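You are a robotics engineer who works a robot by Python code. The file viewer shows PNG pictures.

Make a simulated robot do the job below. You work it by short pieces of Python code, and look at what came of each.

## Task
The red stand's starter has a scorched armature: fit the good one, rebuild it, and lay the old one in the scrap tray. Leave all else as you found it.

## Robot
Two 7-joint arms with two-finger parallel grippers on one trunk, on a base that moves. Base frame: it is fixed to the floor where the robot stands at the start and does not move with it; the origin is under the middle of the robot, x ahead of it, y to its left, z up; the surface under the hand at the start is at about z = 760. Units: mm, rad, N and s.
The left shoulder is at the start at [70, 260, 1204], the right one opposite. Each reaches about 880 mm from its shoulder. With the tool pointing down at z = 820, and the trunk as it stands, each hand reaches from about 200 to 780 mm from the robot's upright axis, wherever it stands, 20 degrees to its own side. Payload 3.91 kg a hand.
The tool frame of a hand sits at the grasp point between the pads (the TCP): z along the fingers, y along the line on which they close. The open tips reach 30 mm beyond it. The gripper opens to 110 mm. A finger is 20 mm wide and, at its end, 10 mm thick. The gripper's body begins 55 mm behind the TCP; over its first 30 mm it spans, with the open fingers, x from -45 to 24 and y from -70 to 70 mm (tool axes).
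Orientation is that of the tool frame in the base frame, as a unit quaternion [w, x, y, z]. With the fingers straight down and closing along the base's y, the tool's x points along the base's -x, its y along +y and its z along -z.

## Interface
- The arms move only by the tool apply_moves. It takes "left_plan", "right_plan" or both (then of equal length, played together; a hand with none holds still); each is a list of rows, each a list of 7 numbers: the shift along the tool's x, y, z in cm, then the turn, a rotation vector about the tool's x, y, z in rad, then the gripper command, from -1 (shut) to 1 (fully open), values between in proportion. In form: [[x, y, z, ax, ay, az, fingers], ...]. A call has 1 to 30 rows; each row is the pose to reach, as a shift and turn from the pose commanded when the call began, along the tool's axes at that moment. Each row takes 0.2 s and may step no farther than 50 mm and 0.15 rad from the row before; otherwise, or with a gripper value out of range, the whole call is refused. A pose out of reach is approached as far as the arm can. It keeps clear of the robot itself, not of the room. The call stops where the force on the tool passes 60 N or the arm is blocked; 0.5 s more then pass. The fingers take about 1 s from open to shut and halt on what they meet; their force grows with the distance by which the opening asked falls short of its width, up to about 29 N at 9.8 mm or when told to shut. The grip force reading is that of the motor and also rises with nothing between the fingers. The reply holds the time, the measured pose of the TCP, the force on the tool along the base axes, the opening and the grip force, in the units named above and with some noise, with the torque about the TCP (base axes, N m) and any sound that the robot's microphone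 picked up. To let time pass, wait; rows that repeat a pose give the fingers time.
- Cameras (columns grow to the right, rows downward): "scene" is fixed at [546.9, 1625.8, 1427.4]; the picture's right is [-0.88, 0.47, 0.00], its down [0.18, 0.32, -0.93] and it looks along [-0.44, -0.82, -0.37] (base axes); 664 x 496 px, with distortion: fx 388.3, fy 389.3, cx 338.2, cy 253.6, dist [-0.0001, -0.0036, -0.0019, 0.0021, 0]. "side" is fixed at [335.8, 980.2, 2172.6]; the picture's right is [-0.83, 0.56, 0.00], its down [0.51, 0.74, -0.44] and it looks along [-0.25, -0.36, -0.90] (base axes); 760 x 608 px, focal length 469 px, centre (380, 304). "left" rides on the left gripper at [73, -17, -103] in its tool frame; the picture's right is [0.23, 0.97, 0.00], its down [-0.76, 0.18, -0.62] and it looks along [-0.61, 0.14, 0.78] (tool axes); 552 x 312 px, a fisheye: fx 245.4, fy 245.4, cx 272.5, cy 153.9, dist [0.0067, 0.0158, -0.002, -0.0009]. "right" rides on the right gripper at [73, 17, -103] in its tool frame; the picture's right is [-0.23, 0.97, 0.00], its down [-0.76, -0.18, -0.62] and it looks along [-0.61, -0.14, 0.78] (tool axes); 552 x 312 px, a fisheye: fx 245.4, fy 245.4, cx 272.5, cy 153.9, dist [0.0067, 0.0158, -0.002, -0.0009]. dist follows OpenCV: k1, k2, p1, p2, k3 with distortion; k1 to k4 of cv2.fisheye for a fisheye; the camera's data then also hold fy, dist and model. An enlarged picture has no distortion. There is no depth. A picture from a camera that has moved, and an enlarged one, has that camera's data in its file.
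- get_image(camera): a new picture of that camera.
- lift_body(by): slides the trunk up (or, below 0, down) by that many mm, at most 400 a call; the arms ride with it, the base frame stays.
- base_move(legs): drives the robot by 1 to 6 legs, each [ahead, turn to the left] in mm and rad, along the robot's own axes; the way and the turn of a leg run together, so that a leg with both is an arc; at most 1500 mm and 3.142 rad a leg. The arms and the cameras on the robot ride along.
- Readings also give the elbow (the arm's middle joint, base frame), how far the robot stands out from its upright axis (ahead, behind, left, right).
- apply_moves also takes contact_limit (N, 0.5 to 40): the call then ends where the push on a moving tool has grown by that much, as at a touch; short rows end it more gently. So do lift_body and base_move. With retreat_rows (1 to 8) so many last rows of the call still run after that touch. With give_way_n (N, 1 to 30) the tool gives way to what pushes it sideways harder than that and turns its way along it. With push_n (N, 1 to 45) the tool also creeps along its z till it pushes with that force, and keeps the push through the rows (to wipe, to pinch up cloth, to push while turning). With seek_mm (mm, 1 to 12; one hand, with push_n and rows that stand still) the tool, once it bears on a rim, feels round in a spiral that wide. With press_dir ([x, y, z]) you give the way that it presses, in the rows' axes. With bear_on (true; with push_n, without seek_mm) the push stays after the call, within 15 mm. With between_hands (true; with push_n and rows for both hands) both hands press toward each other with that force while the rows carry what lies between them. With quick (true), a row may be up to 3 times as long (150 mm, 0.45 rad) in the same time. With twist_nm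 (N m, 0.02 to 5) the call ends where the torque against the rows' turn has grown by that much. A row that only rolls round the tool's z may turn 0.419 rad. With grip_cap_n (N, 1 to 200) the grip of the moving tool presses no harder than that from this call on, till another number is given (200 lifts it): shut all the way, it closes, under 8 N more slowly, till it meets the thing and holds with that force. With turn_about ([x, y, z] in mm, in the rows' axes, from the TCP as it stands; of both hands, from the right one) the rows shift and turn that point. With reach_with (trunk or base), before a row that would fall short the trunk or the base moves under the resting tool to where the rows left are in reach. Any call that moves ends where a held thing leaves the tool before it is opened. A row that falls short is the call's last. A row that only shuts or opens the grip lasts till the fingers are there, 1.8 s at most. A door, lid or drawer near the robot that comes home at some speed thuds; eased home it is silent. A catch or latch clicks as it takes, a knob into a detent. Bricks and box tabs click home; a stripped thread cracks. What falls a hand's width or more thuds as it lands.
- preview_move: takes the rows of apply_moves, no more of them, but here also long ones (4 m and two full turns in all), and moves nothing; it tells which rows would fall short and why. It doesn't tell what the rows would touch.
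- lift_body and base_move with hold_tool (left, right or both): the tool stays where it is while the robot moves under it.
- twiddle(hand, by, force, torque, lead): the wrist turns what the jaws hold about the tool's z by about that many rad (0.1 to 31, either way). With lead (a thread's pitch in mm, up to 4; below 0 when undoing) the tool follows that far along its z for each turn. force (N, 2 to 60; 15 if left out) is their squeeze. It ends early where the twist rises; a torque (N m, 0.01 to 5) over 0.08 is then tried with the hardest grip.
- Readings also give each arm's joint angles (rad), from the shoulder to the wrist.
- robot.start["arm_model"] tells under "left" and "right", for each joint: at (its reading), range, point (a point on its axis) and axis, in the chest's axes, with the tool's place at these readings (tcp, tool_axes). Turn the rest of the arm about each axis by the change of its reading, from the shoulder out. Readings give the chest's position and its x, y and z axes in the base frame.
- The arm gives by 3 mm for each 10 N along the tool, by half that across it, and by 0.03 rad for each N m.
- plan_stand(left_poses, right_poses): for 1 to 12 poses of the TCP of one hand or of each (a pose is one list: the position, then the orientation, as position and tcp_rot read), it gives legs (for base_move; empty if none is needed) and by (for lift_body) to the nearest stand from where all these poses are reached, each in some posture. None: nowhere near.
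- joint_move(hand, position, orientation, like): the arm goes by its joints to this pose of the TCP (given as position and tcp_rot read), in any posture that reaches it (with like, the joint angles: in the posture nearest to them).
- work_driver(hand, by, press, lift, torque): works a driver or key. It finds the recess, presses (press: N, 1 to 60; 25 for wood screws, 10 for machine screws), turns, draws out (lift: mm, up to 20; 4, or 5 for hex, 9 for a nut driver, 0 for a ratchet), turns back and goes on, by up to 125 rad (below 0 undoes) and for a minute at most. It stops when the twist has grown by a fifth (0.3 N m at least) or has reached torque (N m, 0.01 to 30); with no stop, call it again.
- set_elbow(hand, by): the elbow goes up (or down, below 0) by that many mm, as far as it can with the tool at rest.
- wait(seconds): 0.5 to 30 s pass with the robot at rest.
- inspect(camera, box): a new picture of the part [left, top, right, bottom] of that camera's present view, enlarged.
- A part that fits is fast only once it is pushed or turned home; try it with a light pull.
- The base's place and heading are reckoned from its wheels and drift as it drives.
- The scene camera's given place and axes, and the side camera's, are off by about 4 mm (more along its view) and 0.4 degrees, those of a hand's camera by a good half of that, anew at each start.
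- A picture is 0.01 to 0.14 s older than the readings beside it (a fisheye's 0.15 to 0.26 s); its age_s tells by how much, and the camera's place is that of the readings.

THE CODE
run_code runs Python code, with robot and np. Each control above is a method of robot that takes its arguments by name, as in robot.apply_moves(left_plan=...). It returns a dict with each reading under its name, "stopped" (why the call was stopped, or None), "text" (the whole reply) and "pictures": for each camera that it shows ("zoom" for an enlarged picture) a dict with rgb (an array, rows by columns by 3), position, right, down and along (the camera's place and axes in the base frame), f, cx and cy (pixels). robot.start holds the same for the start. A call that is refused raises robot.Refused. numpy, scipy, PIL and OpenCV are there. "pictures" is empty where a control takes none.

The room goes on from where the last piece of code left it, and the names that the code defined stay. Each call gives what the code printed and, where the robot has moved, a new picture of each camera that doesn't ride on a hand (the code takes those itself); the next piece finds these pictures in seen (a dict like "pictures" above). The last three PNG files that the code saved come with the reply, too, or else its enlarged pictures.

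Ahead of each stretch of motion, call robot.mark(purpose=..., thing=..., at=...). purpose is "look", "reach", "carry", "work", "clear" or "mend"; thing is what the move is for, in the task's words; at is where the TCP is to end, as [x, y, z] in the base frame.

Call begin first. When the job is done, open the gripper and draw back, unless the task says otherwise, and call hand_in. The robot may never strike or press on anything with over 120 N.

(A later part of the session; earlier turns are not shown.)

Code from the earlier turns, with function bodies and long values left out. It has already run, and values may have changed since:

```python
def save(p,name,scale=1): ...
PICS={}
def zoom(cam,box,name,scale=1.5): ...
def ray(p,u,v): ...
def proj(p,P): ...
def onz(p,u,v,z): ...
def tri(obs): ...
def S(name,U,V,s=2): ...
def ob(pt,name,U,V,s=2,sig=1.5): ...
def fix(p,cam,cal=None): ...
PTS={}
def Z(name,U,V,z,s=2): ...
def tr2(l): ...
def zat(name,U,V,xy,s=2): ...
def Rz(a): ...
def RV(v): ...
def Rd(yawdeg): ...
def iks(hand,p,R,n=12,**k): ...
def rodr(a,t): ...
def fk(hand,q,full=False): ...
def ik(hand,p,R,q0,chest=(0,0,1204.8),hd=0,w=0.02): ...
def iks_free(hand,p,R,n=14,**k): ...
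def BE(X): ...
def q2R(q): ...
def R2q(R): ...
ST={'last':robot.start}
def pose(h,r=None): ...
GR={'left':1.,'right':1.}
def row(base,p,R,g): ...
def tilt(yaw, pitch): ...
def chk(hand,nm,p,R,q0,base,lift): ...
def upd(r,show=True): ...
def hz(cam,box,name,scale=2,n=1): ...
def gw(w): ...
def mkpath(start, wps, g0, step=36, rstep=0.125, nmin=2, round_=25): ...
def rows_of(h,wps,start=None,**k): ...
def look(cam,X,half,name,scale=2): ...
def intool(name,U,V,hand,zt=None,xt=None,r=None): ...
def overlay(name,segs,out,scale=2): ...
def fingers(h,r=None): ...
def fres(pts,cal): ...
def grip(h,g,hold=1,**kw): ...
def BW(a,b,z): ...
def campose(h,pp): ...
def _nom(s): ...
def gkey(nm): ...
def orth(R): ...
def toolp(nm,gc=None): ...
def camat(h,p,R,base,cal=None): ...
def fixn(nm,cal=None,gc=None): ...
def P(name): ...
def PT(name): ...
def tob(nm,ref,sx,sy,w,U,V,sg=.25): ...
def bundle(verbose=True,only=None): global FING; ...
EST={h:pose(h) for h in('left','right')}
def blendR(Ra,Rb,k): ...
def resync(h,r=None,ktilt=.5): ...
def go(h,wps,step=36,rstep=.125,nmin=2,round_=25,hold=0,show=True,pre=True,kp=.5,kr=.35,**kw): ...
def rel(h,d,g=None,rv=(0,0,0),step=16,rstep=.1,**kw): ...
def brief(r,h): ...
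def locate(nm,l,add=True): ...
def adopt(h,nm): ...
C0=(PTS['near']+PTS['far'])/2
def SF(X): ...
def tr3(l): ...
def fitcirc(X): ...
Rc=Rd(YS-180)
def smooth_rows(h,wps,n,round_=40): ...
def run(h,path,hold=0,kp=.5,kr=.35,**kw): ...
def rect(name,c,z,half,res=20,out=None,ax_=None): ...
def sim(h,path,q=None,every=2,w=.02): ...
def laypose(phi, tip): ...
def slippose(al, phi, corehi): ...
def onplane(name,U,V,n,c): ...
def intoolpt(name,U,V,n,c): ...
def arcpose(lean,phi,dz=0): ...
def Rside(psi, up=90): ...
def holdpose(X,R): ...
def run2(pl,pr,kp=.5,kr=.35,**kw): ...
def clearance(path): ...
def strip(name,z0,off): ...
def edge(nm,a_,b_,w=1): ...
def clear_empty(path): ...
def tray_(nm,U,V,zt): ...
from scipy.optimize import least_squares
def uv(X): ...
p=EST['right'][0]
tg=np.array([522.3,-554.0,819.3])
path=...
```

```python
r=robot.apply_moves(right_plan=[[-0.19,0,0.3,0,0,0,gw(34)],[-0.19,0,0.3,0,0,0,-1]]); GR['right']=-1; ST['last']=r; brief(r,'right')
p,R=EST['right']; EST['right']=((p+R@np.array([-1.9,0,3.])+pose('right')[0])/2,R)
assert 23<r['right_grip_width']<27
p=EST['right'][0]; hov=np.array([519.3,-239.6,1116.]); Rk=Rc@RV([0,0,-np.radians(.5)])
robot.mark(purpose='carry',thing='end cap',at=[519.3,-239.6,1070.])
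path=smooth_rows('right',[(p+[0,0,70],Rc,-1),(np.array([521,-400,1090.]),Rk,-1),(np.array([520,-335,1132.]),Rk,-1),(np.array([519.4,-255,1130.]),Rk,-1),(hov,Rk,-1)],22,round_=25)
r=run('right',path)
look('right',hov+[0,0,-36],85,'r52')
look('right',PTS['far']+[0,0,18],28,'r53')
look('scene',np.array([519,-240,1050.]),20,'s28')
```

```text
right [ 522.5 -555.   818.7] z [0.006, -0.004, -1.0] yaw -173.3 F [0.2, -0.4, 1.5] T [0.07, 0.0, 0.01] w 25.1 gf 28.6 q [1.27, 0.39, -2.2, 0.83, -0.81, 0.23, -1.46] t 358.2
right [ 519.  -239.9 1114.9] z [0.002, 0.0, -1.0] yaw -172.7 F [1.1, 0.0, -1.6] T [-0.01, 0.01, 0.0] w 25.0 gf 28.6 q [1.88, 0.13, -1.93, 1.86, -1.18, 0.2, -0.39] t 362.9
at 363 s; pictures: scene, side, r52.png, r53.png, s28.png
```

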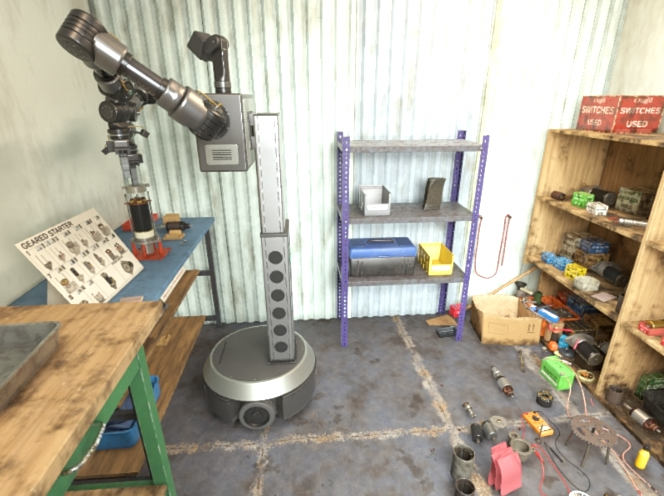

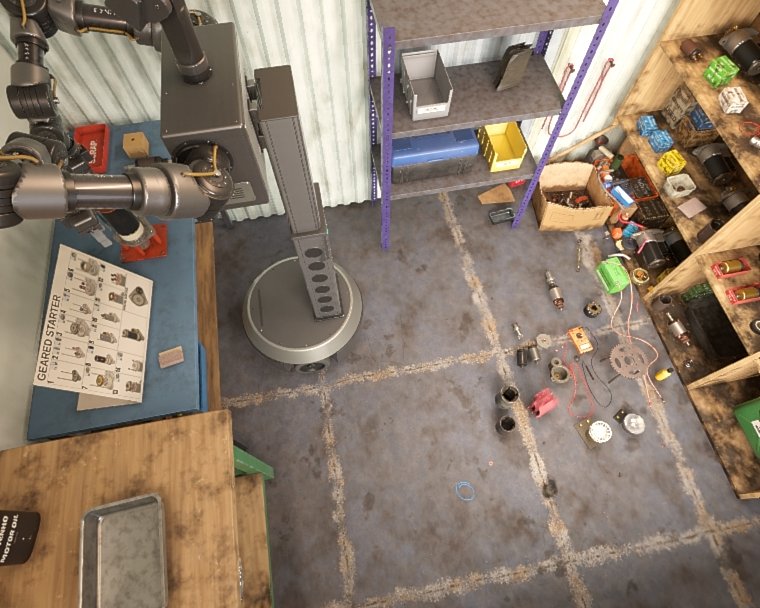

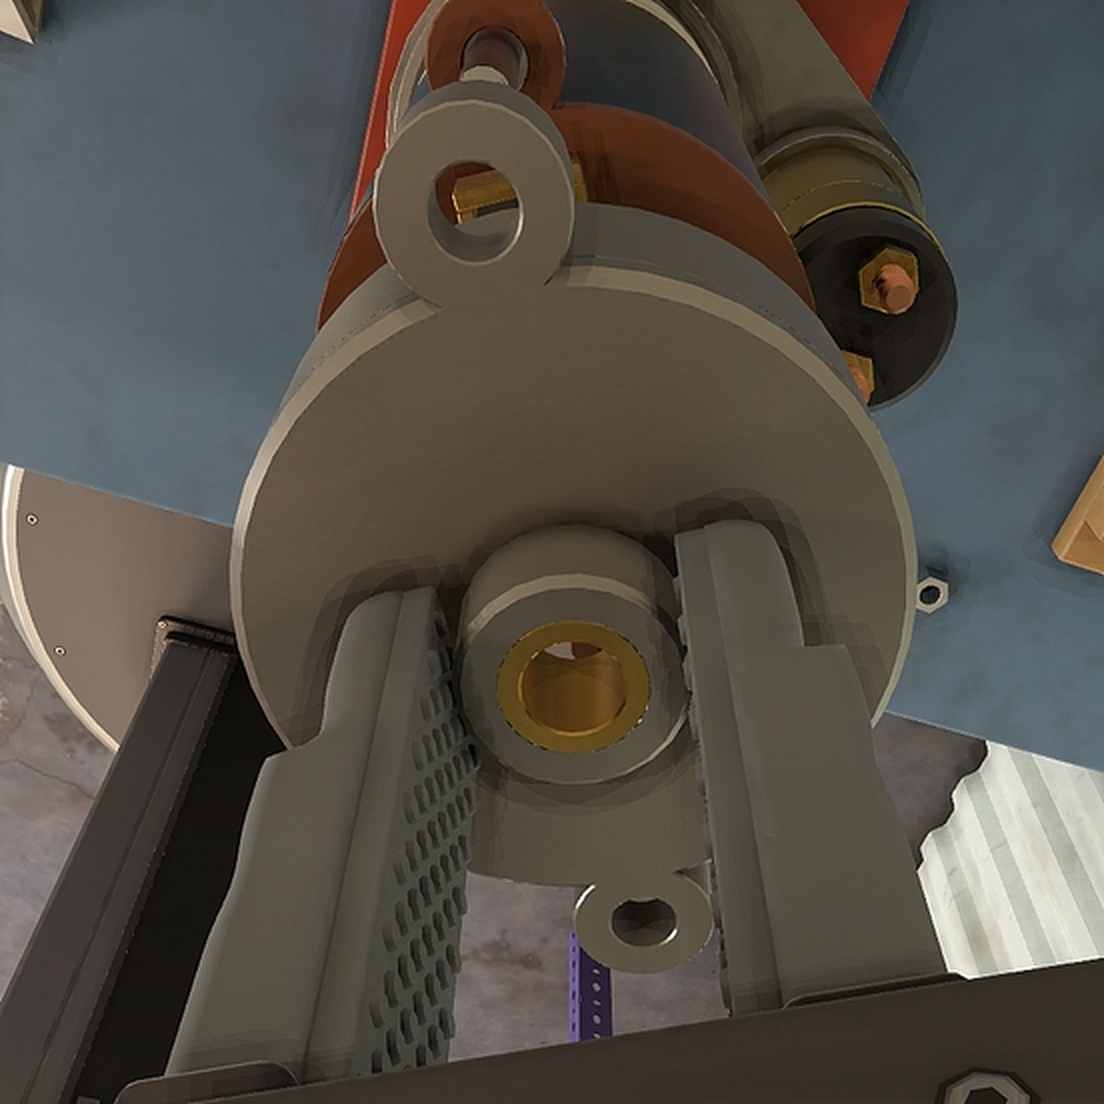

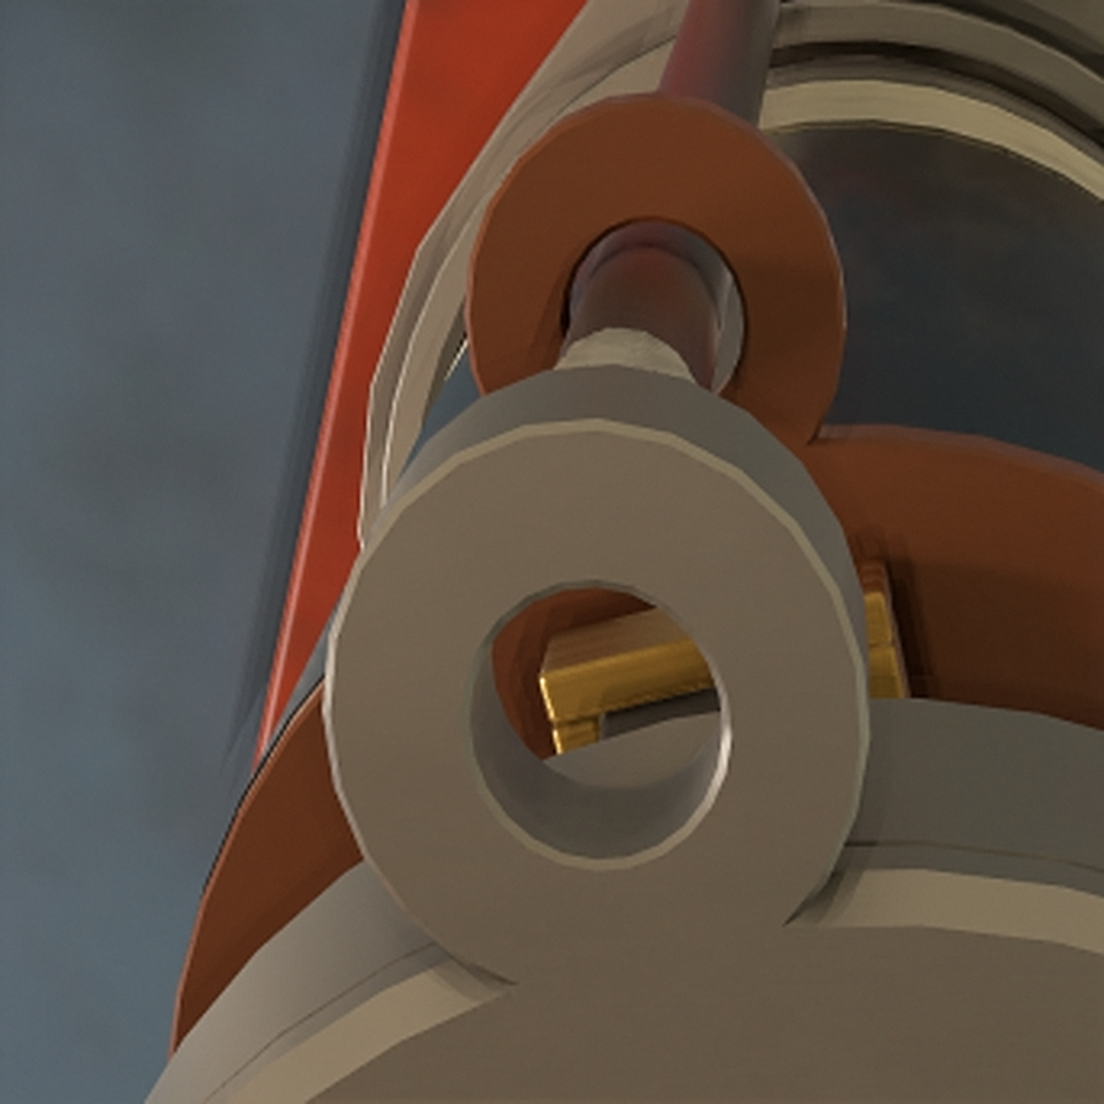

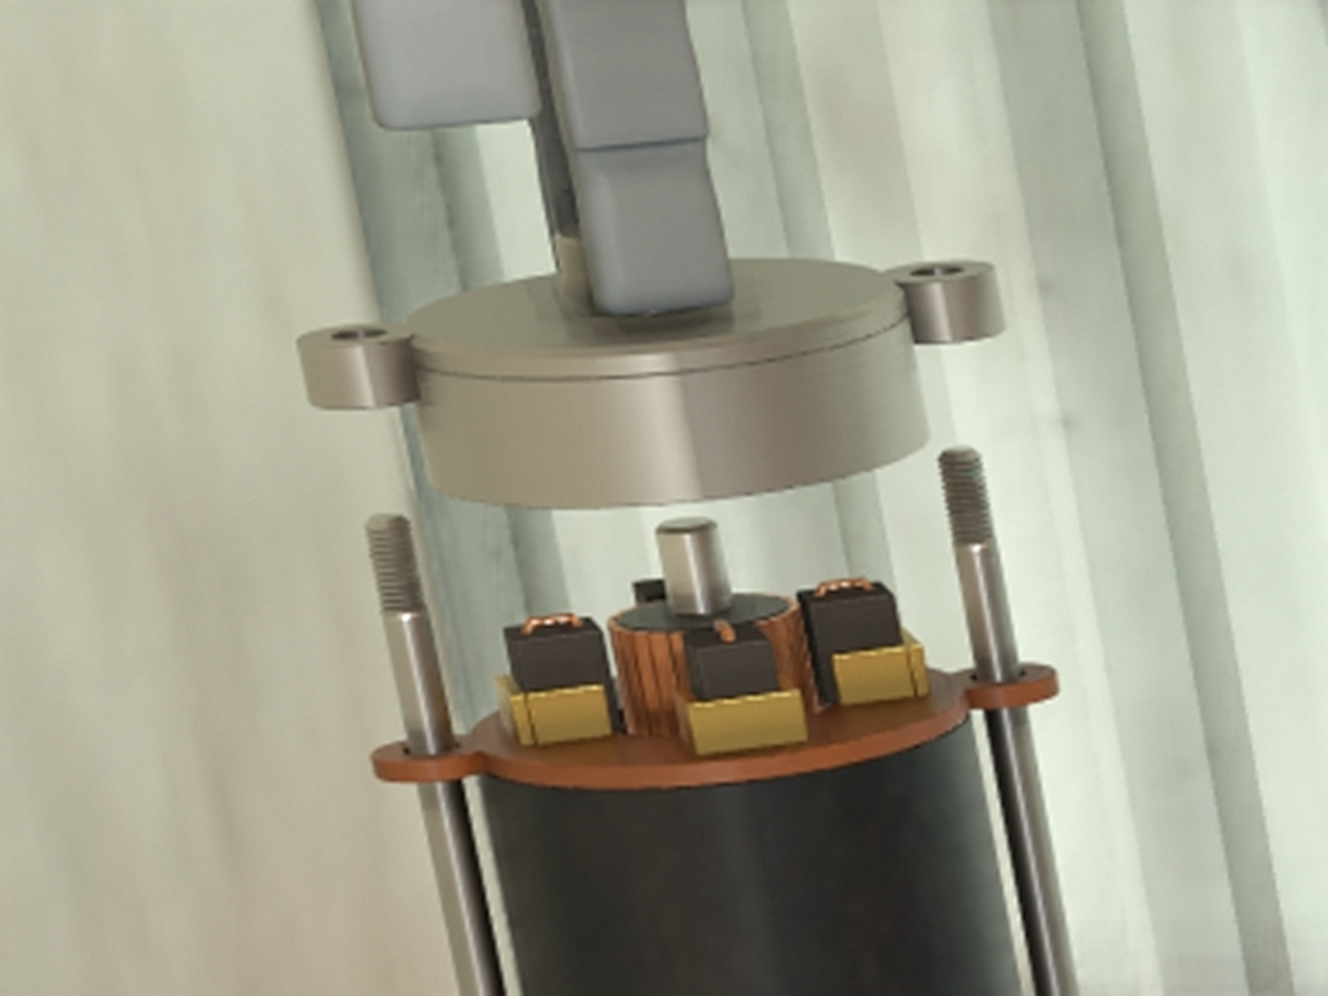

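```python
f=zat('s28',359,334,PTS['far']); n_=zat('s28',936,271,PTS['near']); print('ears',f,n_,'studs',zat('s28',388,519,PTS['far']),zat('s28',959,451,PTS['near']))
print('skirt',zat('s28',432,486,C0),zat('s28',929,440,C0))
t,R=toolp('r52'); print('tool',t,R[:,2])
for k,uv_ in [('tF',(899,297)),('nut1',(932,594))]: print(k,proj(P('r52'),PTS[k])[0]*2+.5,uv_,Z('r52',*uv_,PTS[k][2])-PTS[k])
a=Z('r52',476,212,f[0]); b=Z('r52',645,921,n_[0]); print('ears',a-PTS['far'],b-PTS['near'],np.linalg.norm(a-b),np.degrees(np.arctan2(*(a-b)[[1,0]])))
a=Z('r53',601,724,f[0]); print('r53 ear',a-PTS['far'])
for U,V in [(642,330),(718,40),(648,300)]:
    o,d=ray(P('r53'),(U+.5)/2-.5,(V+.5)/2-.5); X=o+d*(563.9-o[0])/d[0]; print('stud',X-PTS['far'])
print('plate ear',Z('r53',657,305,1011.3)-PTS['far'], 'thread ring',Z('r53',622,328,1035.2)-PTS['far'])
```

```text
ears (np.float64(1082.9), -1.7) (np.float64(1083.2), -1.2) studs (np.float64(1051.4), -0.4) (np.float64(1051.7), 0.3)
skirt (np.float64(1055.3), 37.2) (np.float64(1055.4), -39.9)
tool [ 517.86 -241.18 1114.85] [ 0.  0. -1.]
tF [902.93 296.32] (899, 297) [-0.06  0.8   0.  ]
nut1 [817.32 558.57] (932, 594) [-18.12 -41.48  -0.  ]
ears [-1.43 -1.56 31.28] [-1.5  -0.79 31.39] 90.32352693415682 6.357057669871059
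r53 ear [-1.41 -1.47 31.28]
stud [ -0.02   0.53 -40.63]
stud [  -0.02    1.2  -170.4 ]
stud [ -0.02   0.68 -49.71]
plate ear [  1.02  -0.38 -40.32] thread ring [  3.64  -0.31 -16.42]
at 363 s; pictures: none, as the robot has not moved
```

```python
p,R=EST['right']; tg=p+np.array([1.4,1.3,0]); R2=Rz(np.radians(.35))@R
path=[(p+(tg-p)*k+[0,0,-z],blendR(R,R2,k),-1) for k,z in((.8,1.5),(1,5),(1,10),(1,15),(1,18))]
r=run('right',path,contact_limit=4)
look('right',EST['right'][0]+[0,0,-36],85,'r54')
look('right',PTS['far']+[0,0,8],24,'r55')
look('scene',np.array([519,-240,1050.]),20,'s29')
```

```text
right [ 520.3 -236.8 1096.1] z [0.002, 0.0, -1.0] yaw -172.2 F [0.7, -0.3, -1.7] T [-0.02, -0.02, 0.02] w 25.0 gf 28.8 q [1.85, 0.12, -1.95, 1.84, -1.17, 0.17, -0.4] t 364.3
at 364 s; pictures: scene, side, r54.png, r55.png, s29.png
```

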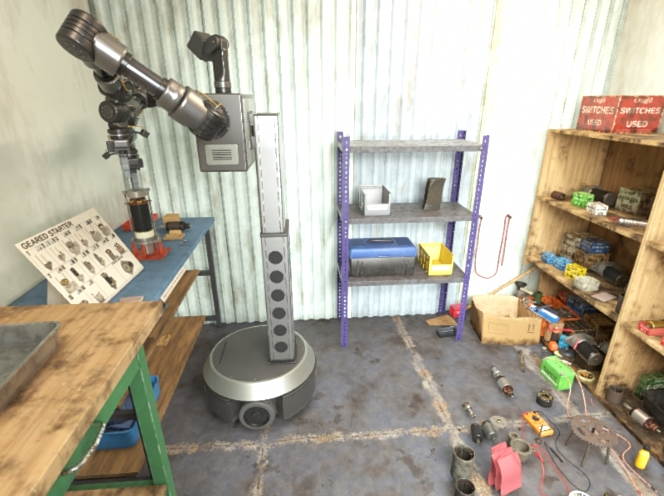

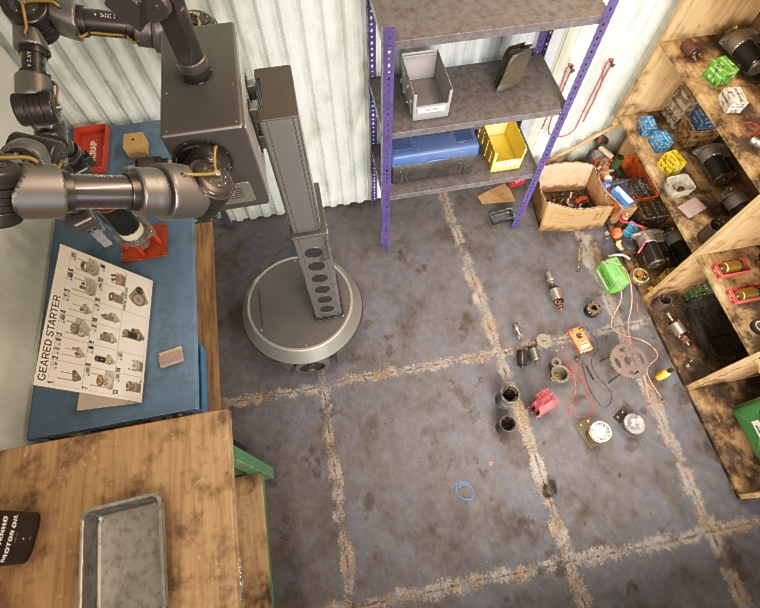

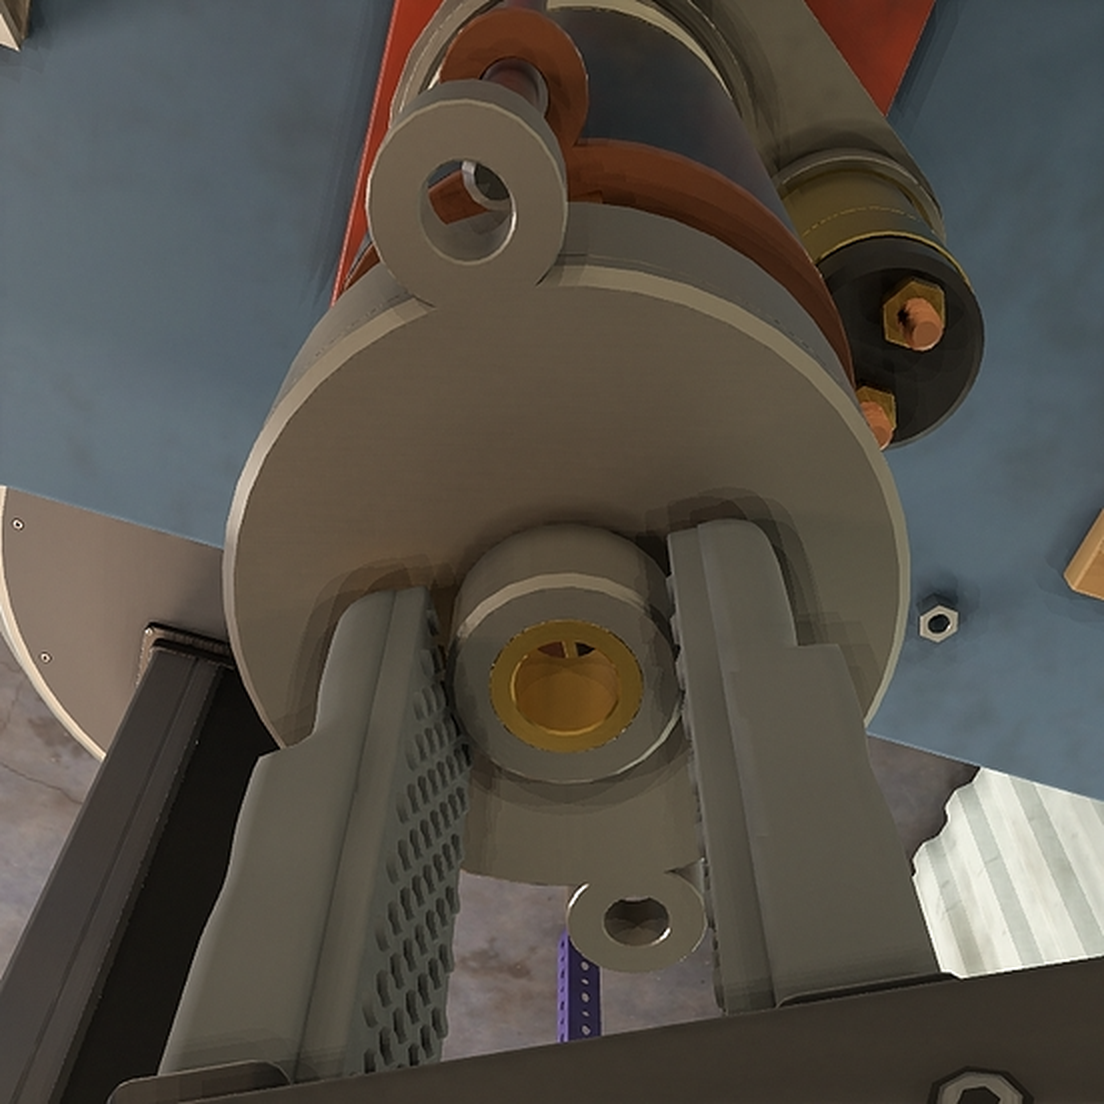

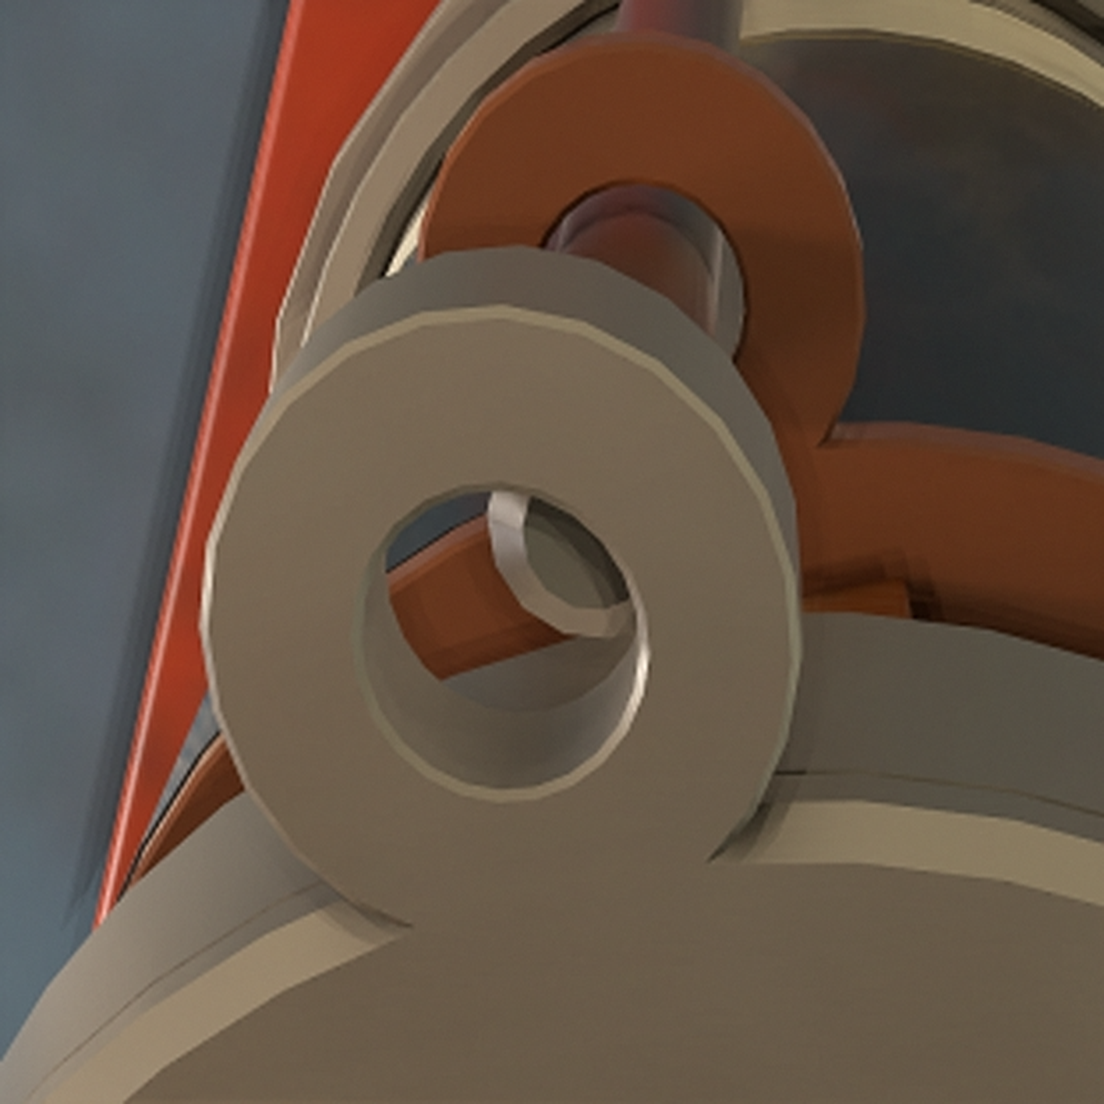

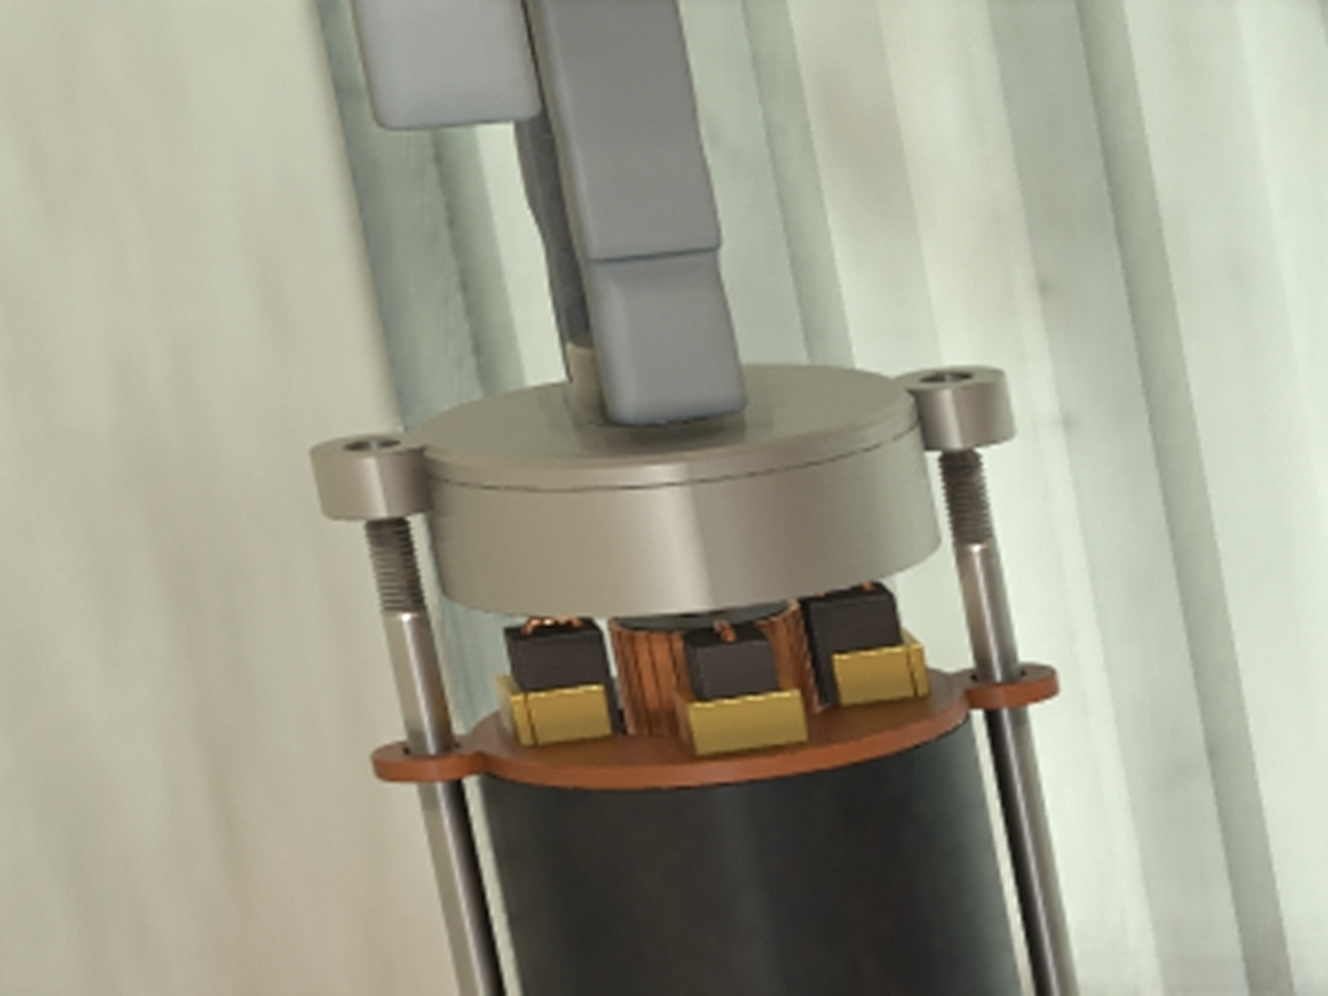

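```python
f=zat('s29',372,443,PTS['far']); n_=zat('s29',946,377,PTS['near']); print('ears',f,n_)
a=Z('r55',502,642,f[0]); 
ring=np.array([Z('r55',U,V,1051.7) for U,V in[(531,503),(524,535),(531,567),(552,594),(583,608),(615,608)]]); print(fitcirc(ring))
ring2=np.array([Z('r55',U,V,1050.4) for U,V in[(491,495),(486,527),(496,572),(525,611),(565,634),(612,637)]]); print(fitcirc(ring2))
b=fitcirc(ring2)[0]; print('ear-stud',a[:2]-b,a[:2]-fitcirc(ring)[0], 'plate ear - stud',Z('r55',640,288,1011.3)[:2]-b)
a2=Z('r54',469,212,f[0]); b2=Z('r54',637,920,n_[0]); print('ears',a2-PTS['far'],b2-PTS['near'],np.linalg.norm(a2-b2),np.degrees(np.arctan2(*(a2-b2)[[1,0]])))
for k,uv_ in [('tF',(927,334)),('nut2',(938,623))]: print(k,Z('r54',*uv_,PTS[k][2])-PTS[k])
print(EST['right'][0],toolp('r54')[0],toolp('r55')[0])
```

```text
ears (np.float64(1064.5), -0.3) (np.float64(1064.8), 0.2)
(array([ 563.77, -235.8 ]), np.float64(2.35), np.float64(0.04))
(array([ 563.75, -235.6 ]), np.float64(3.53), np.float64(0.03))
ear-stud [-0.12  2.22] [-0.13  2.41] plate ear - stud [ 0.87 -0.62]
ears [-0.31  1.36 12.88] [-0.55  1.4  12.99] 90.57899004544012 6.804960877905006
tF [-0.25 -0.84  0.  ]
nut2 [1.18 0.26 0.  ]
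[ 520.42 -237.62 1096.78] [ 519.21 -238.68 1097.16] [ 519.21 -238.68 1097.16]
at 364 s; pictures: none, as the robot has not moved
```

```python
p,R=EST['right']; tg=p+np.array([0.1,-2.2,0])
path=[(tg+[0,0,-z],R,-1) for z in(0,0.3,0.8,1.8,3,5,8,11,13)]
r=run('right',path,contact_limit=4)
look('right',EST['right'][0]+[0,0,-36],85,'r56')
look('right',PTS['far']+[0,0,0],24,'r57')
look('scene',np.array([519,-240,1030.]),20,'s30')
```

```text
right [ 520.  -240.6 1084.3] z [0.0, 0.0, -1.0] yaw -172.3 F [0.2, -0.4, -1.3] T [0.0, -0.01, 0.01] w 25.0 gf 28.7 q [1.82, 0.12, -1.96, 1.83, -1.16, 0.15, -0.42] t 366.6
at 367 s; pictures: scene, side, r56.png, r57.png, s30.png
```

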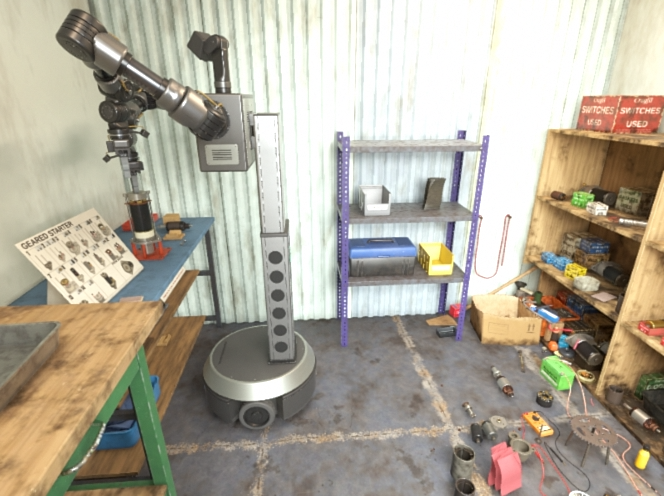

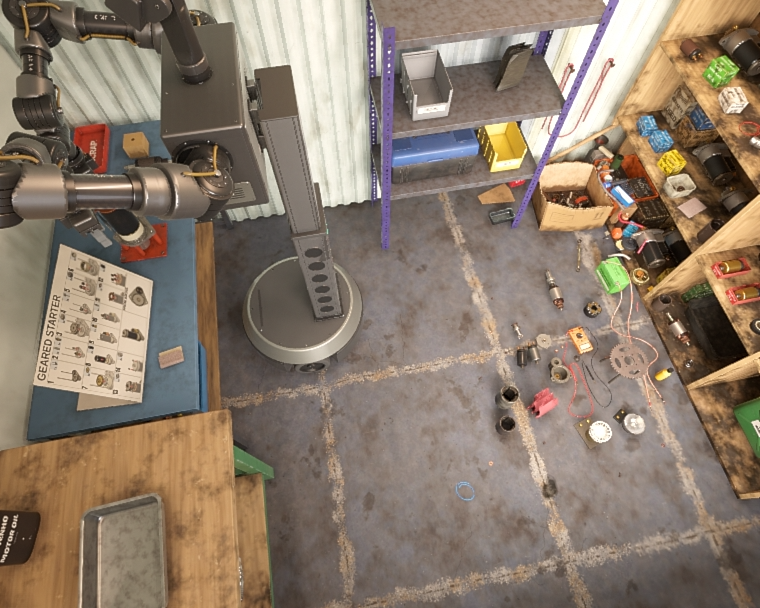

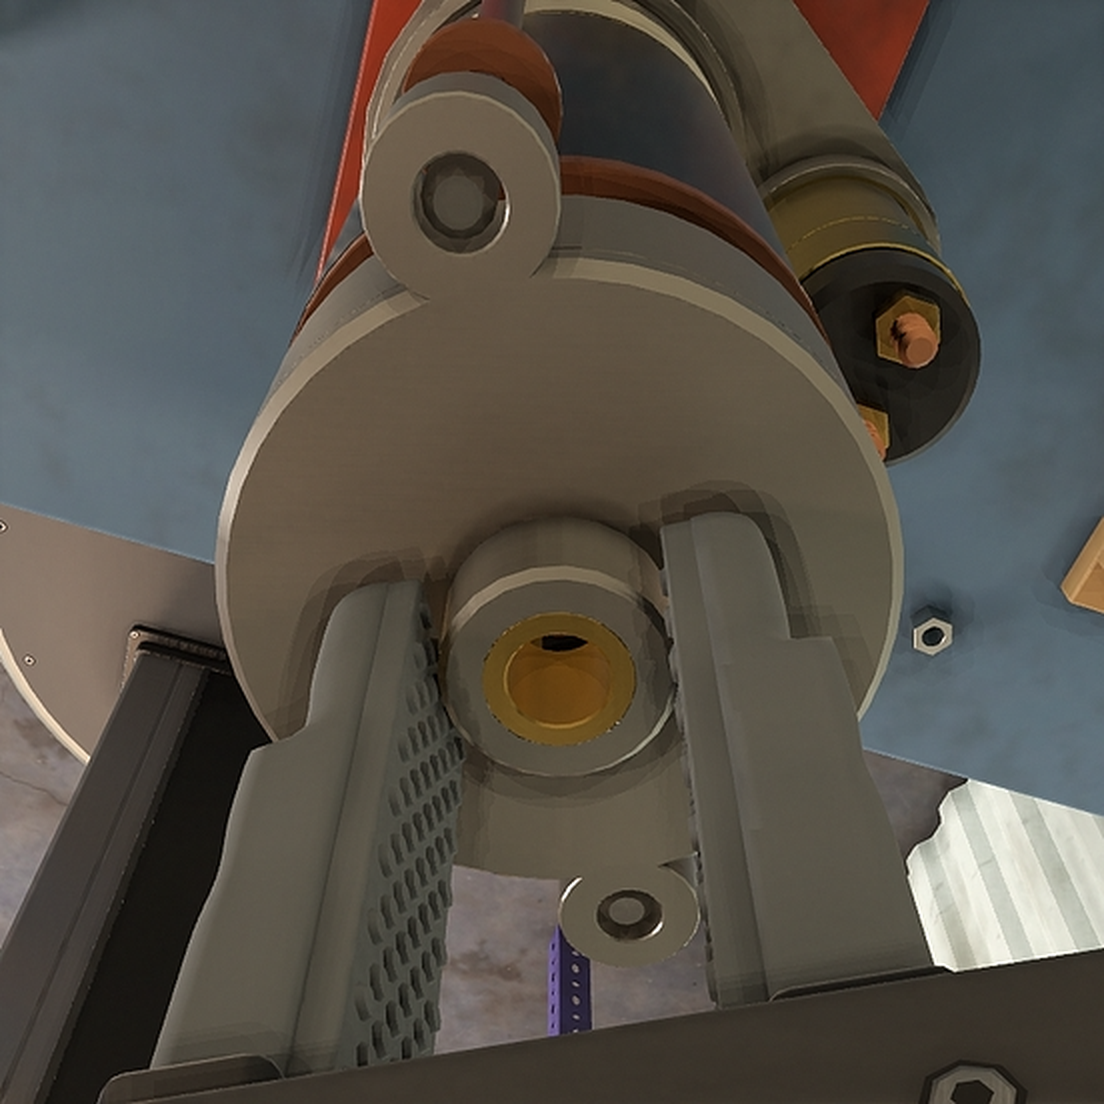

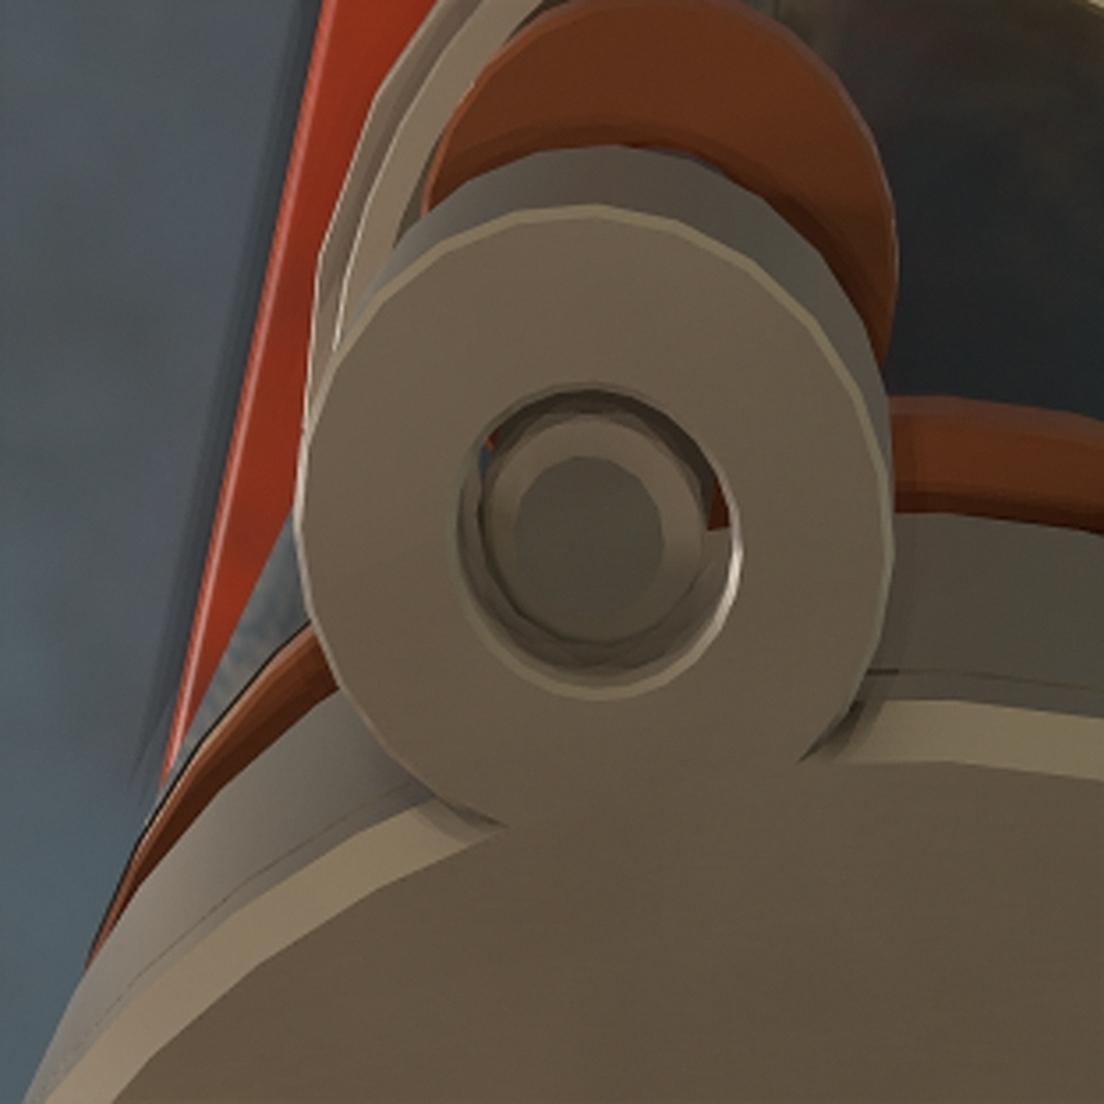

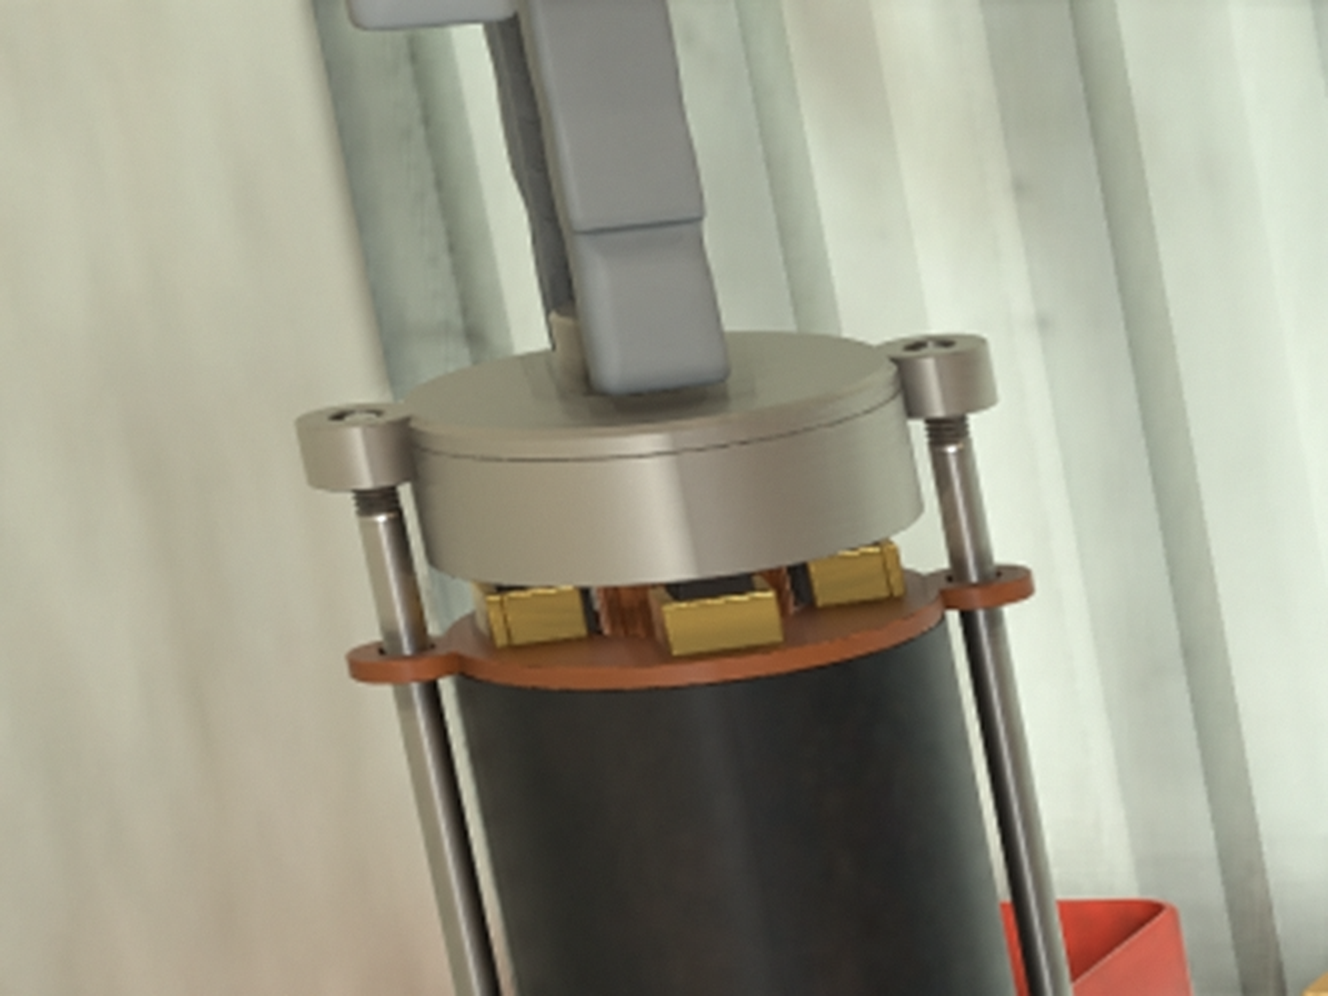

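```python
p,R=EST['right']; tg=p+np.array([0,0.15,0])
robot.mark(purpose='work',thing='end cap',at=[float(tg[0]),float(tg[1]),1071.])
path=[(tg+[0,0,-z],R,-1) for z in(1.5,3,4.5,6.5,9,11,12.5,14,15.5,17,18.5)]
r=run('right',path,contact_limit=10)
look('right',EST['right'][0]+[0,0,-36],85,'r58')
look('scene',np.array([519,-240,1030.]),20,'s31')
```

```text
right [ 519.2 -240.5 1071. ] z [0.002, 0.0, -1.0] yaw -172.2 F [0.0, -1.0, 0.3] T [0.02, 0.01, -0.04] w 25.0 gf 29.0 q [1.79, 0.11, -1.98, 1.82, -1.15, 0.12, -0.43] t 369.6
   >> stopped in row 11 (right hand): the force on the tool changed by as much as was asked; the commanded pose now lies on the row's line, as far along as the tool got |
at 370 s; pictures: scene, side, r58.png, s31.png
```

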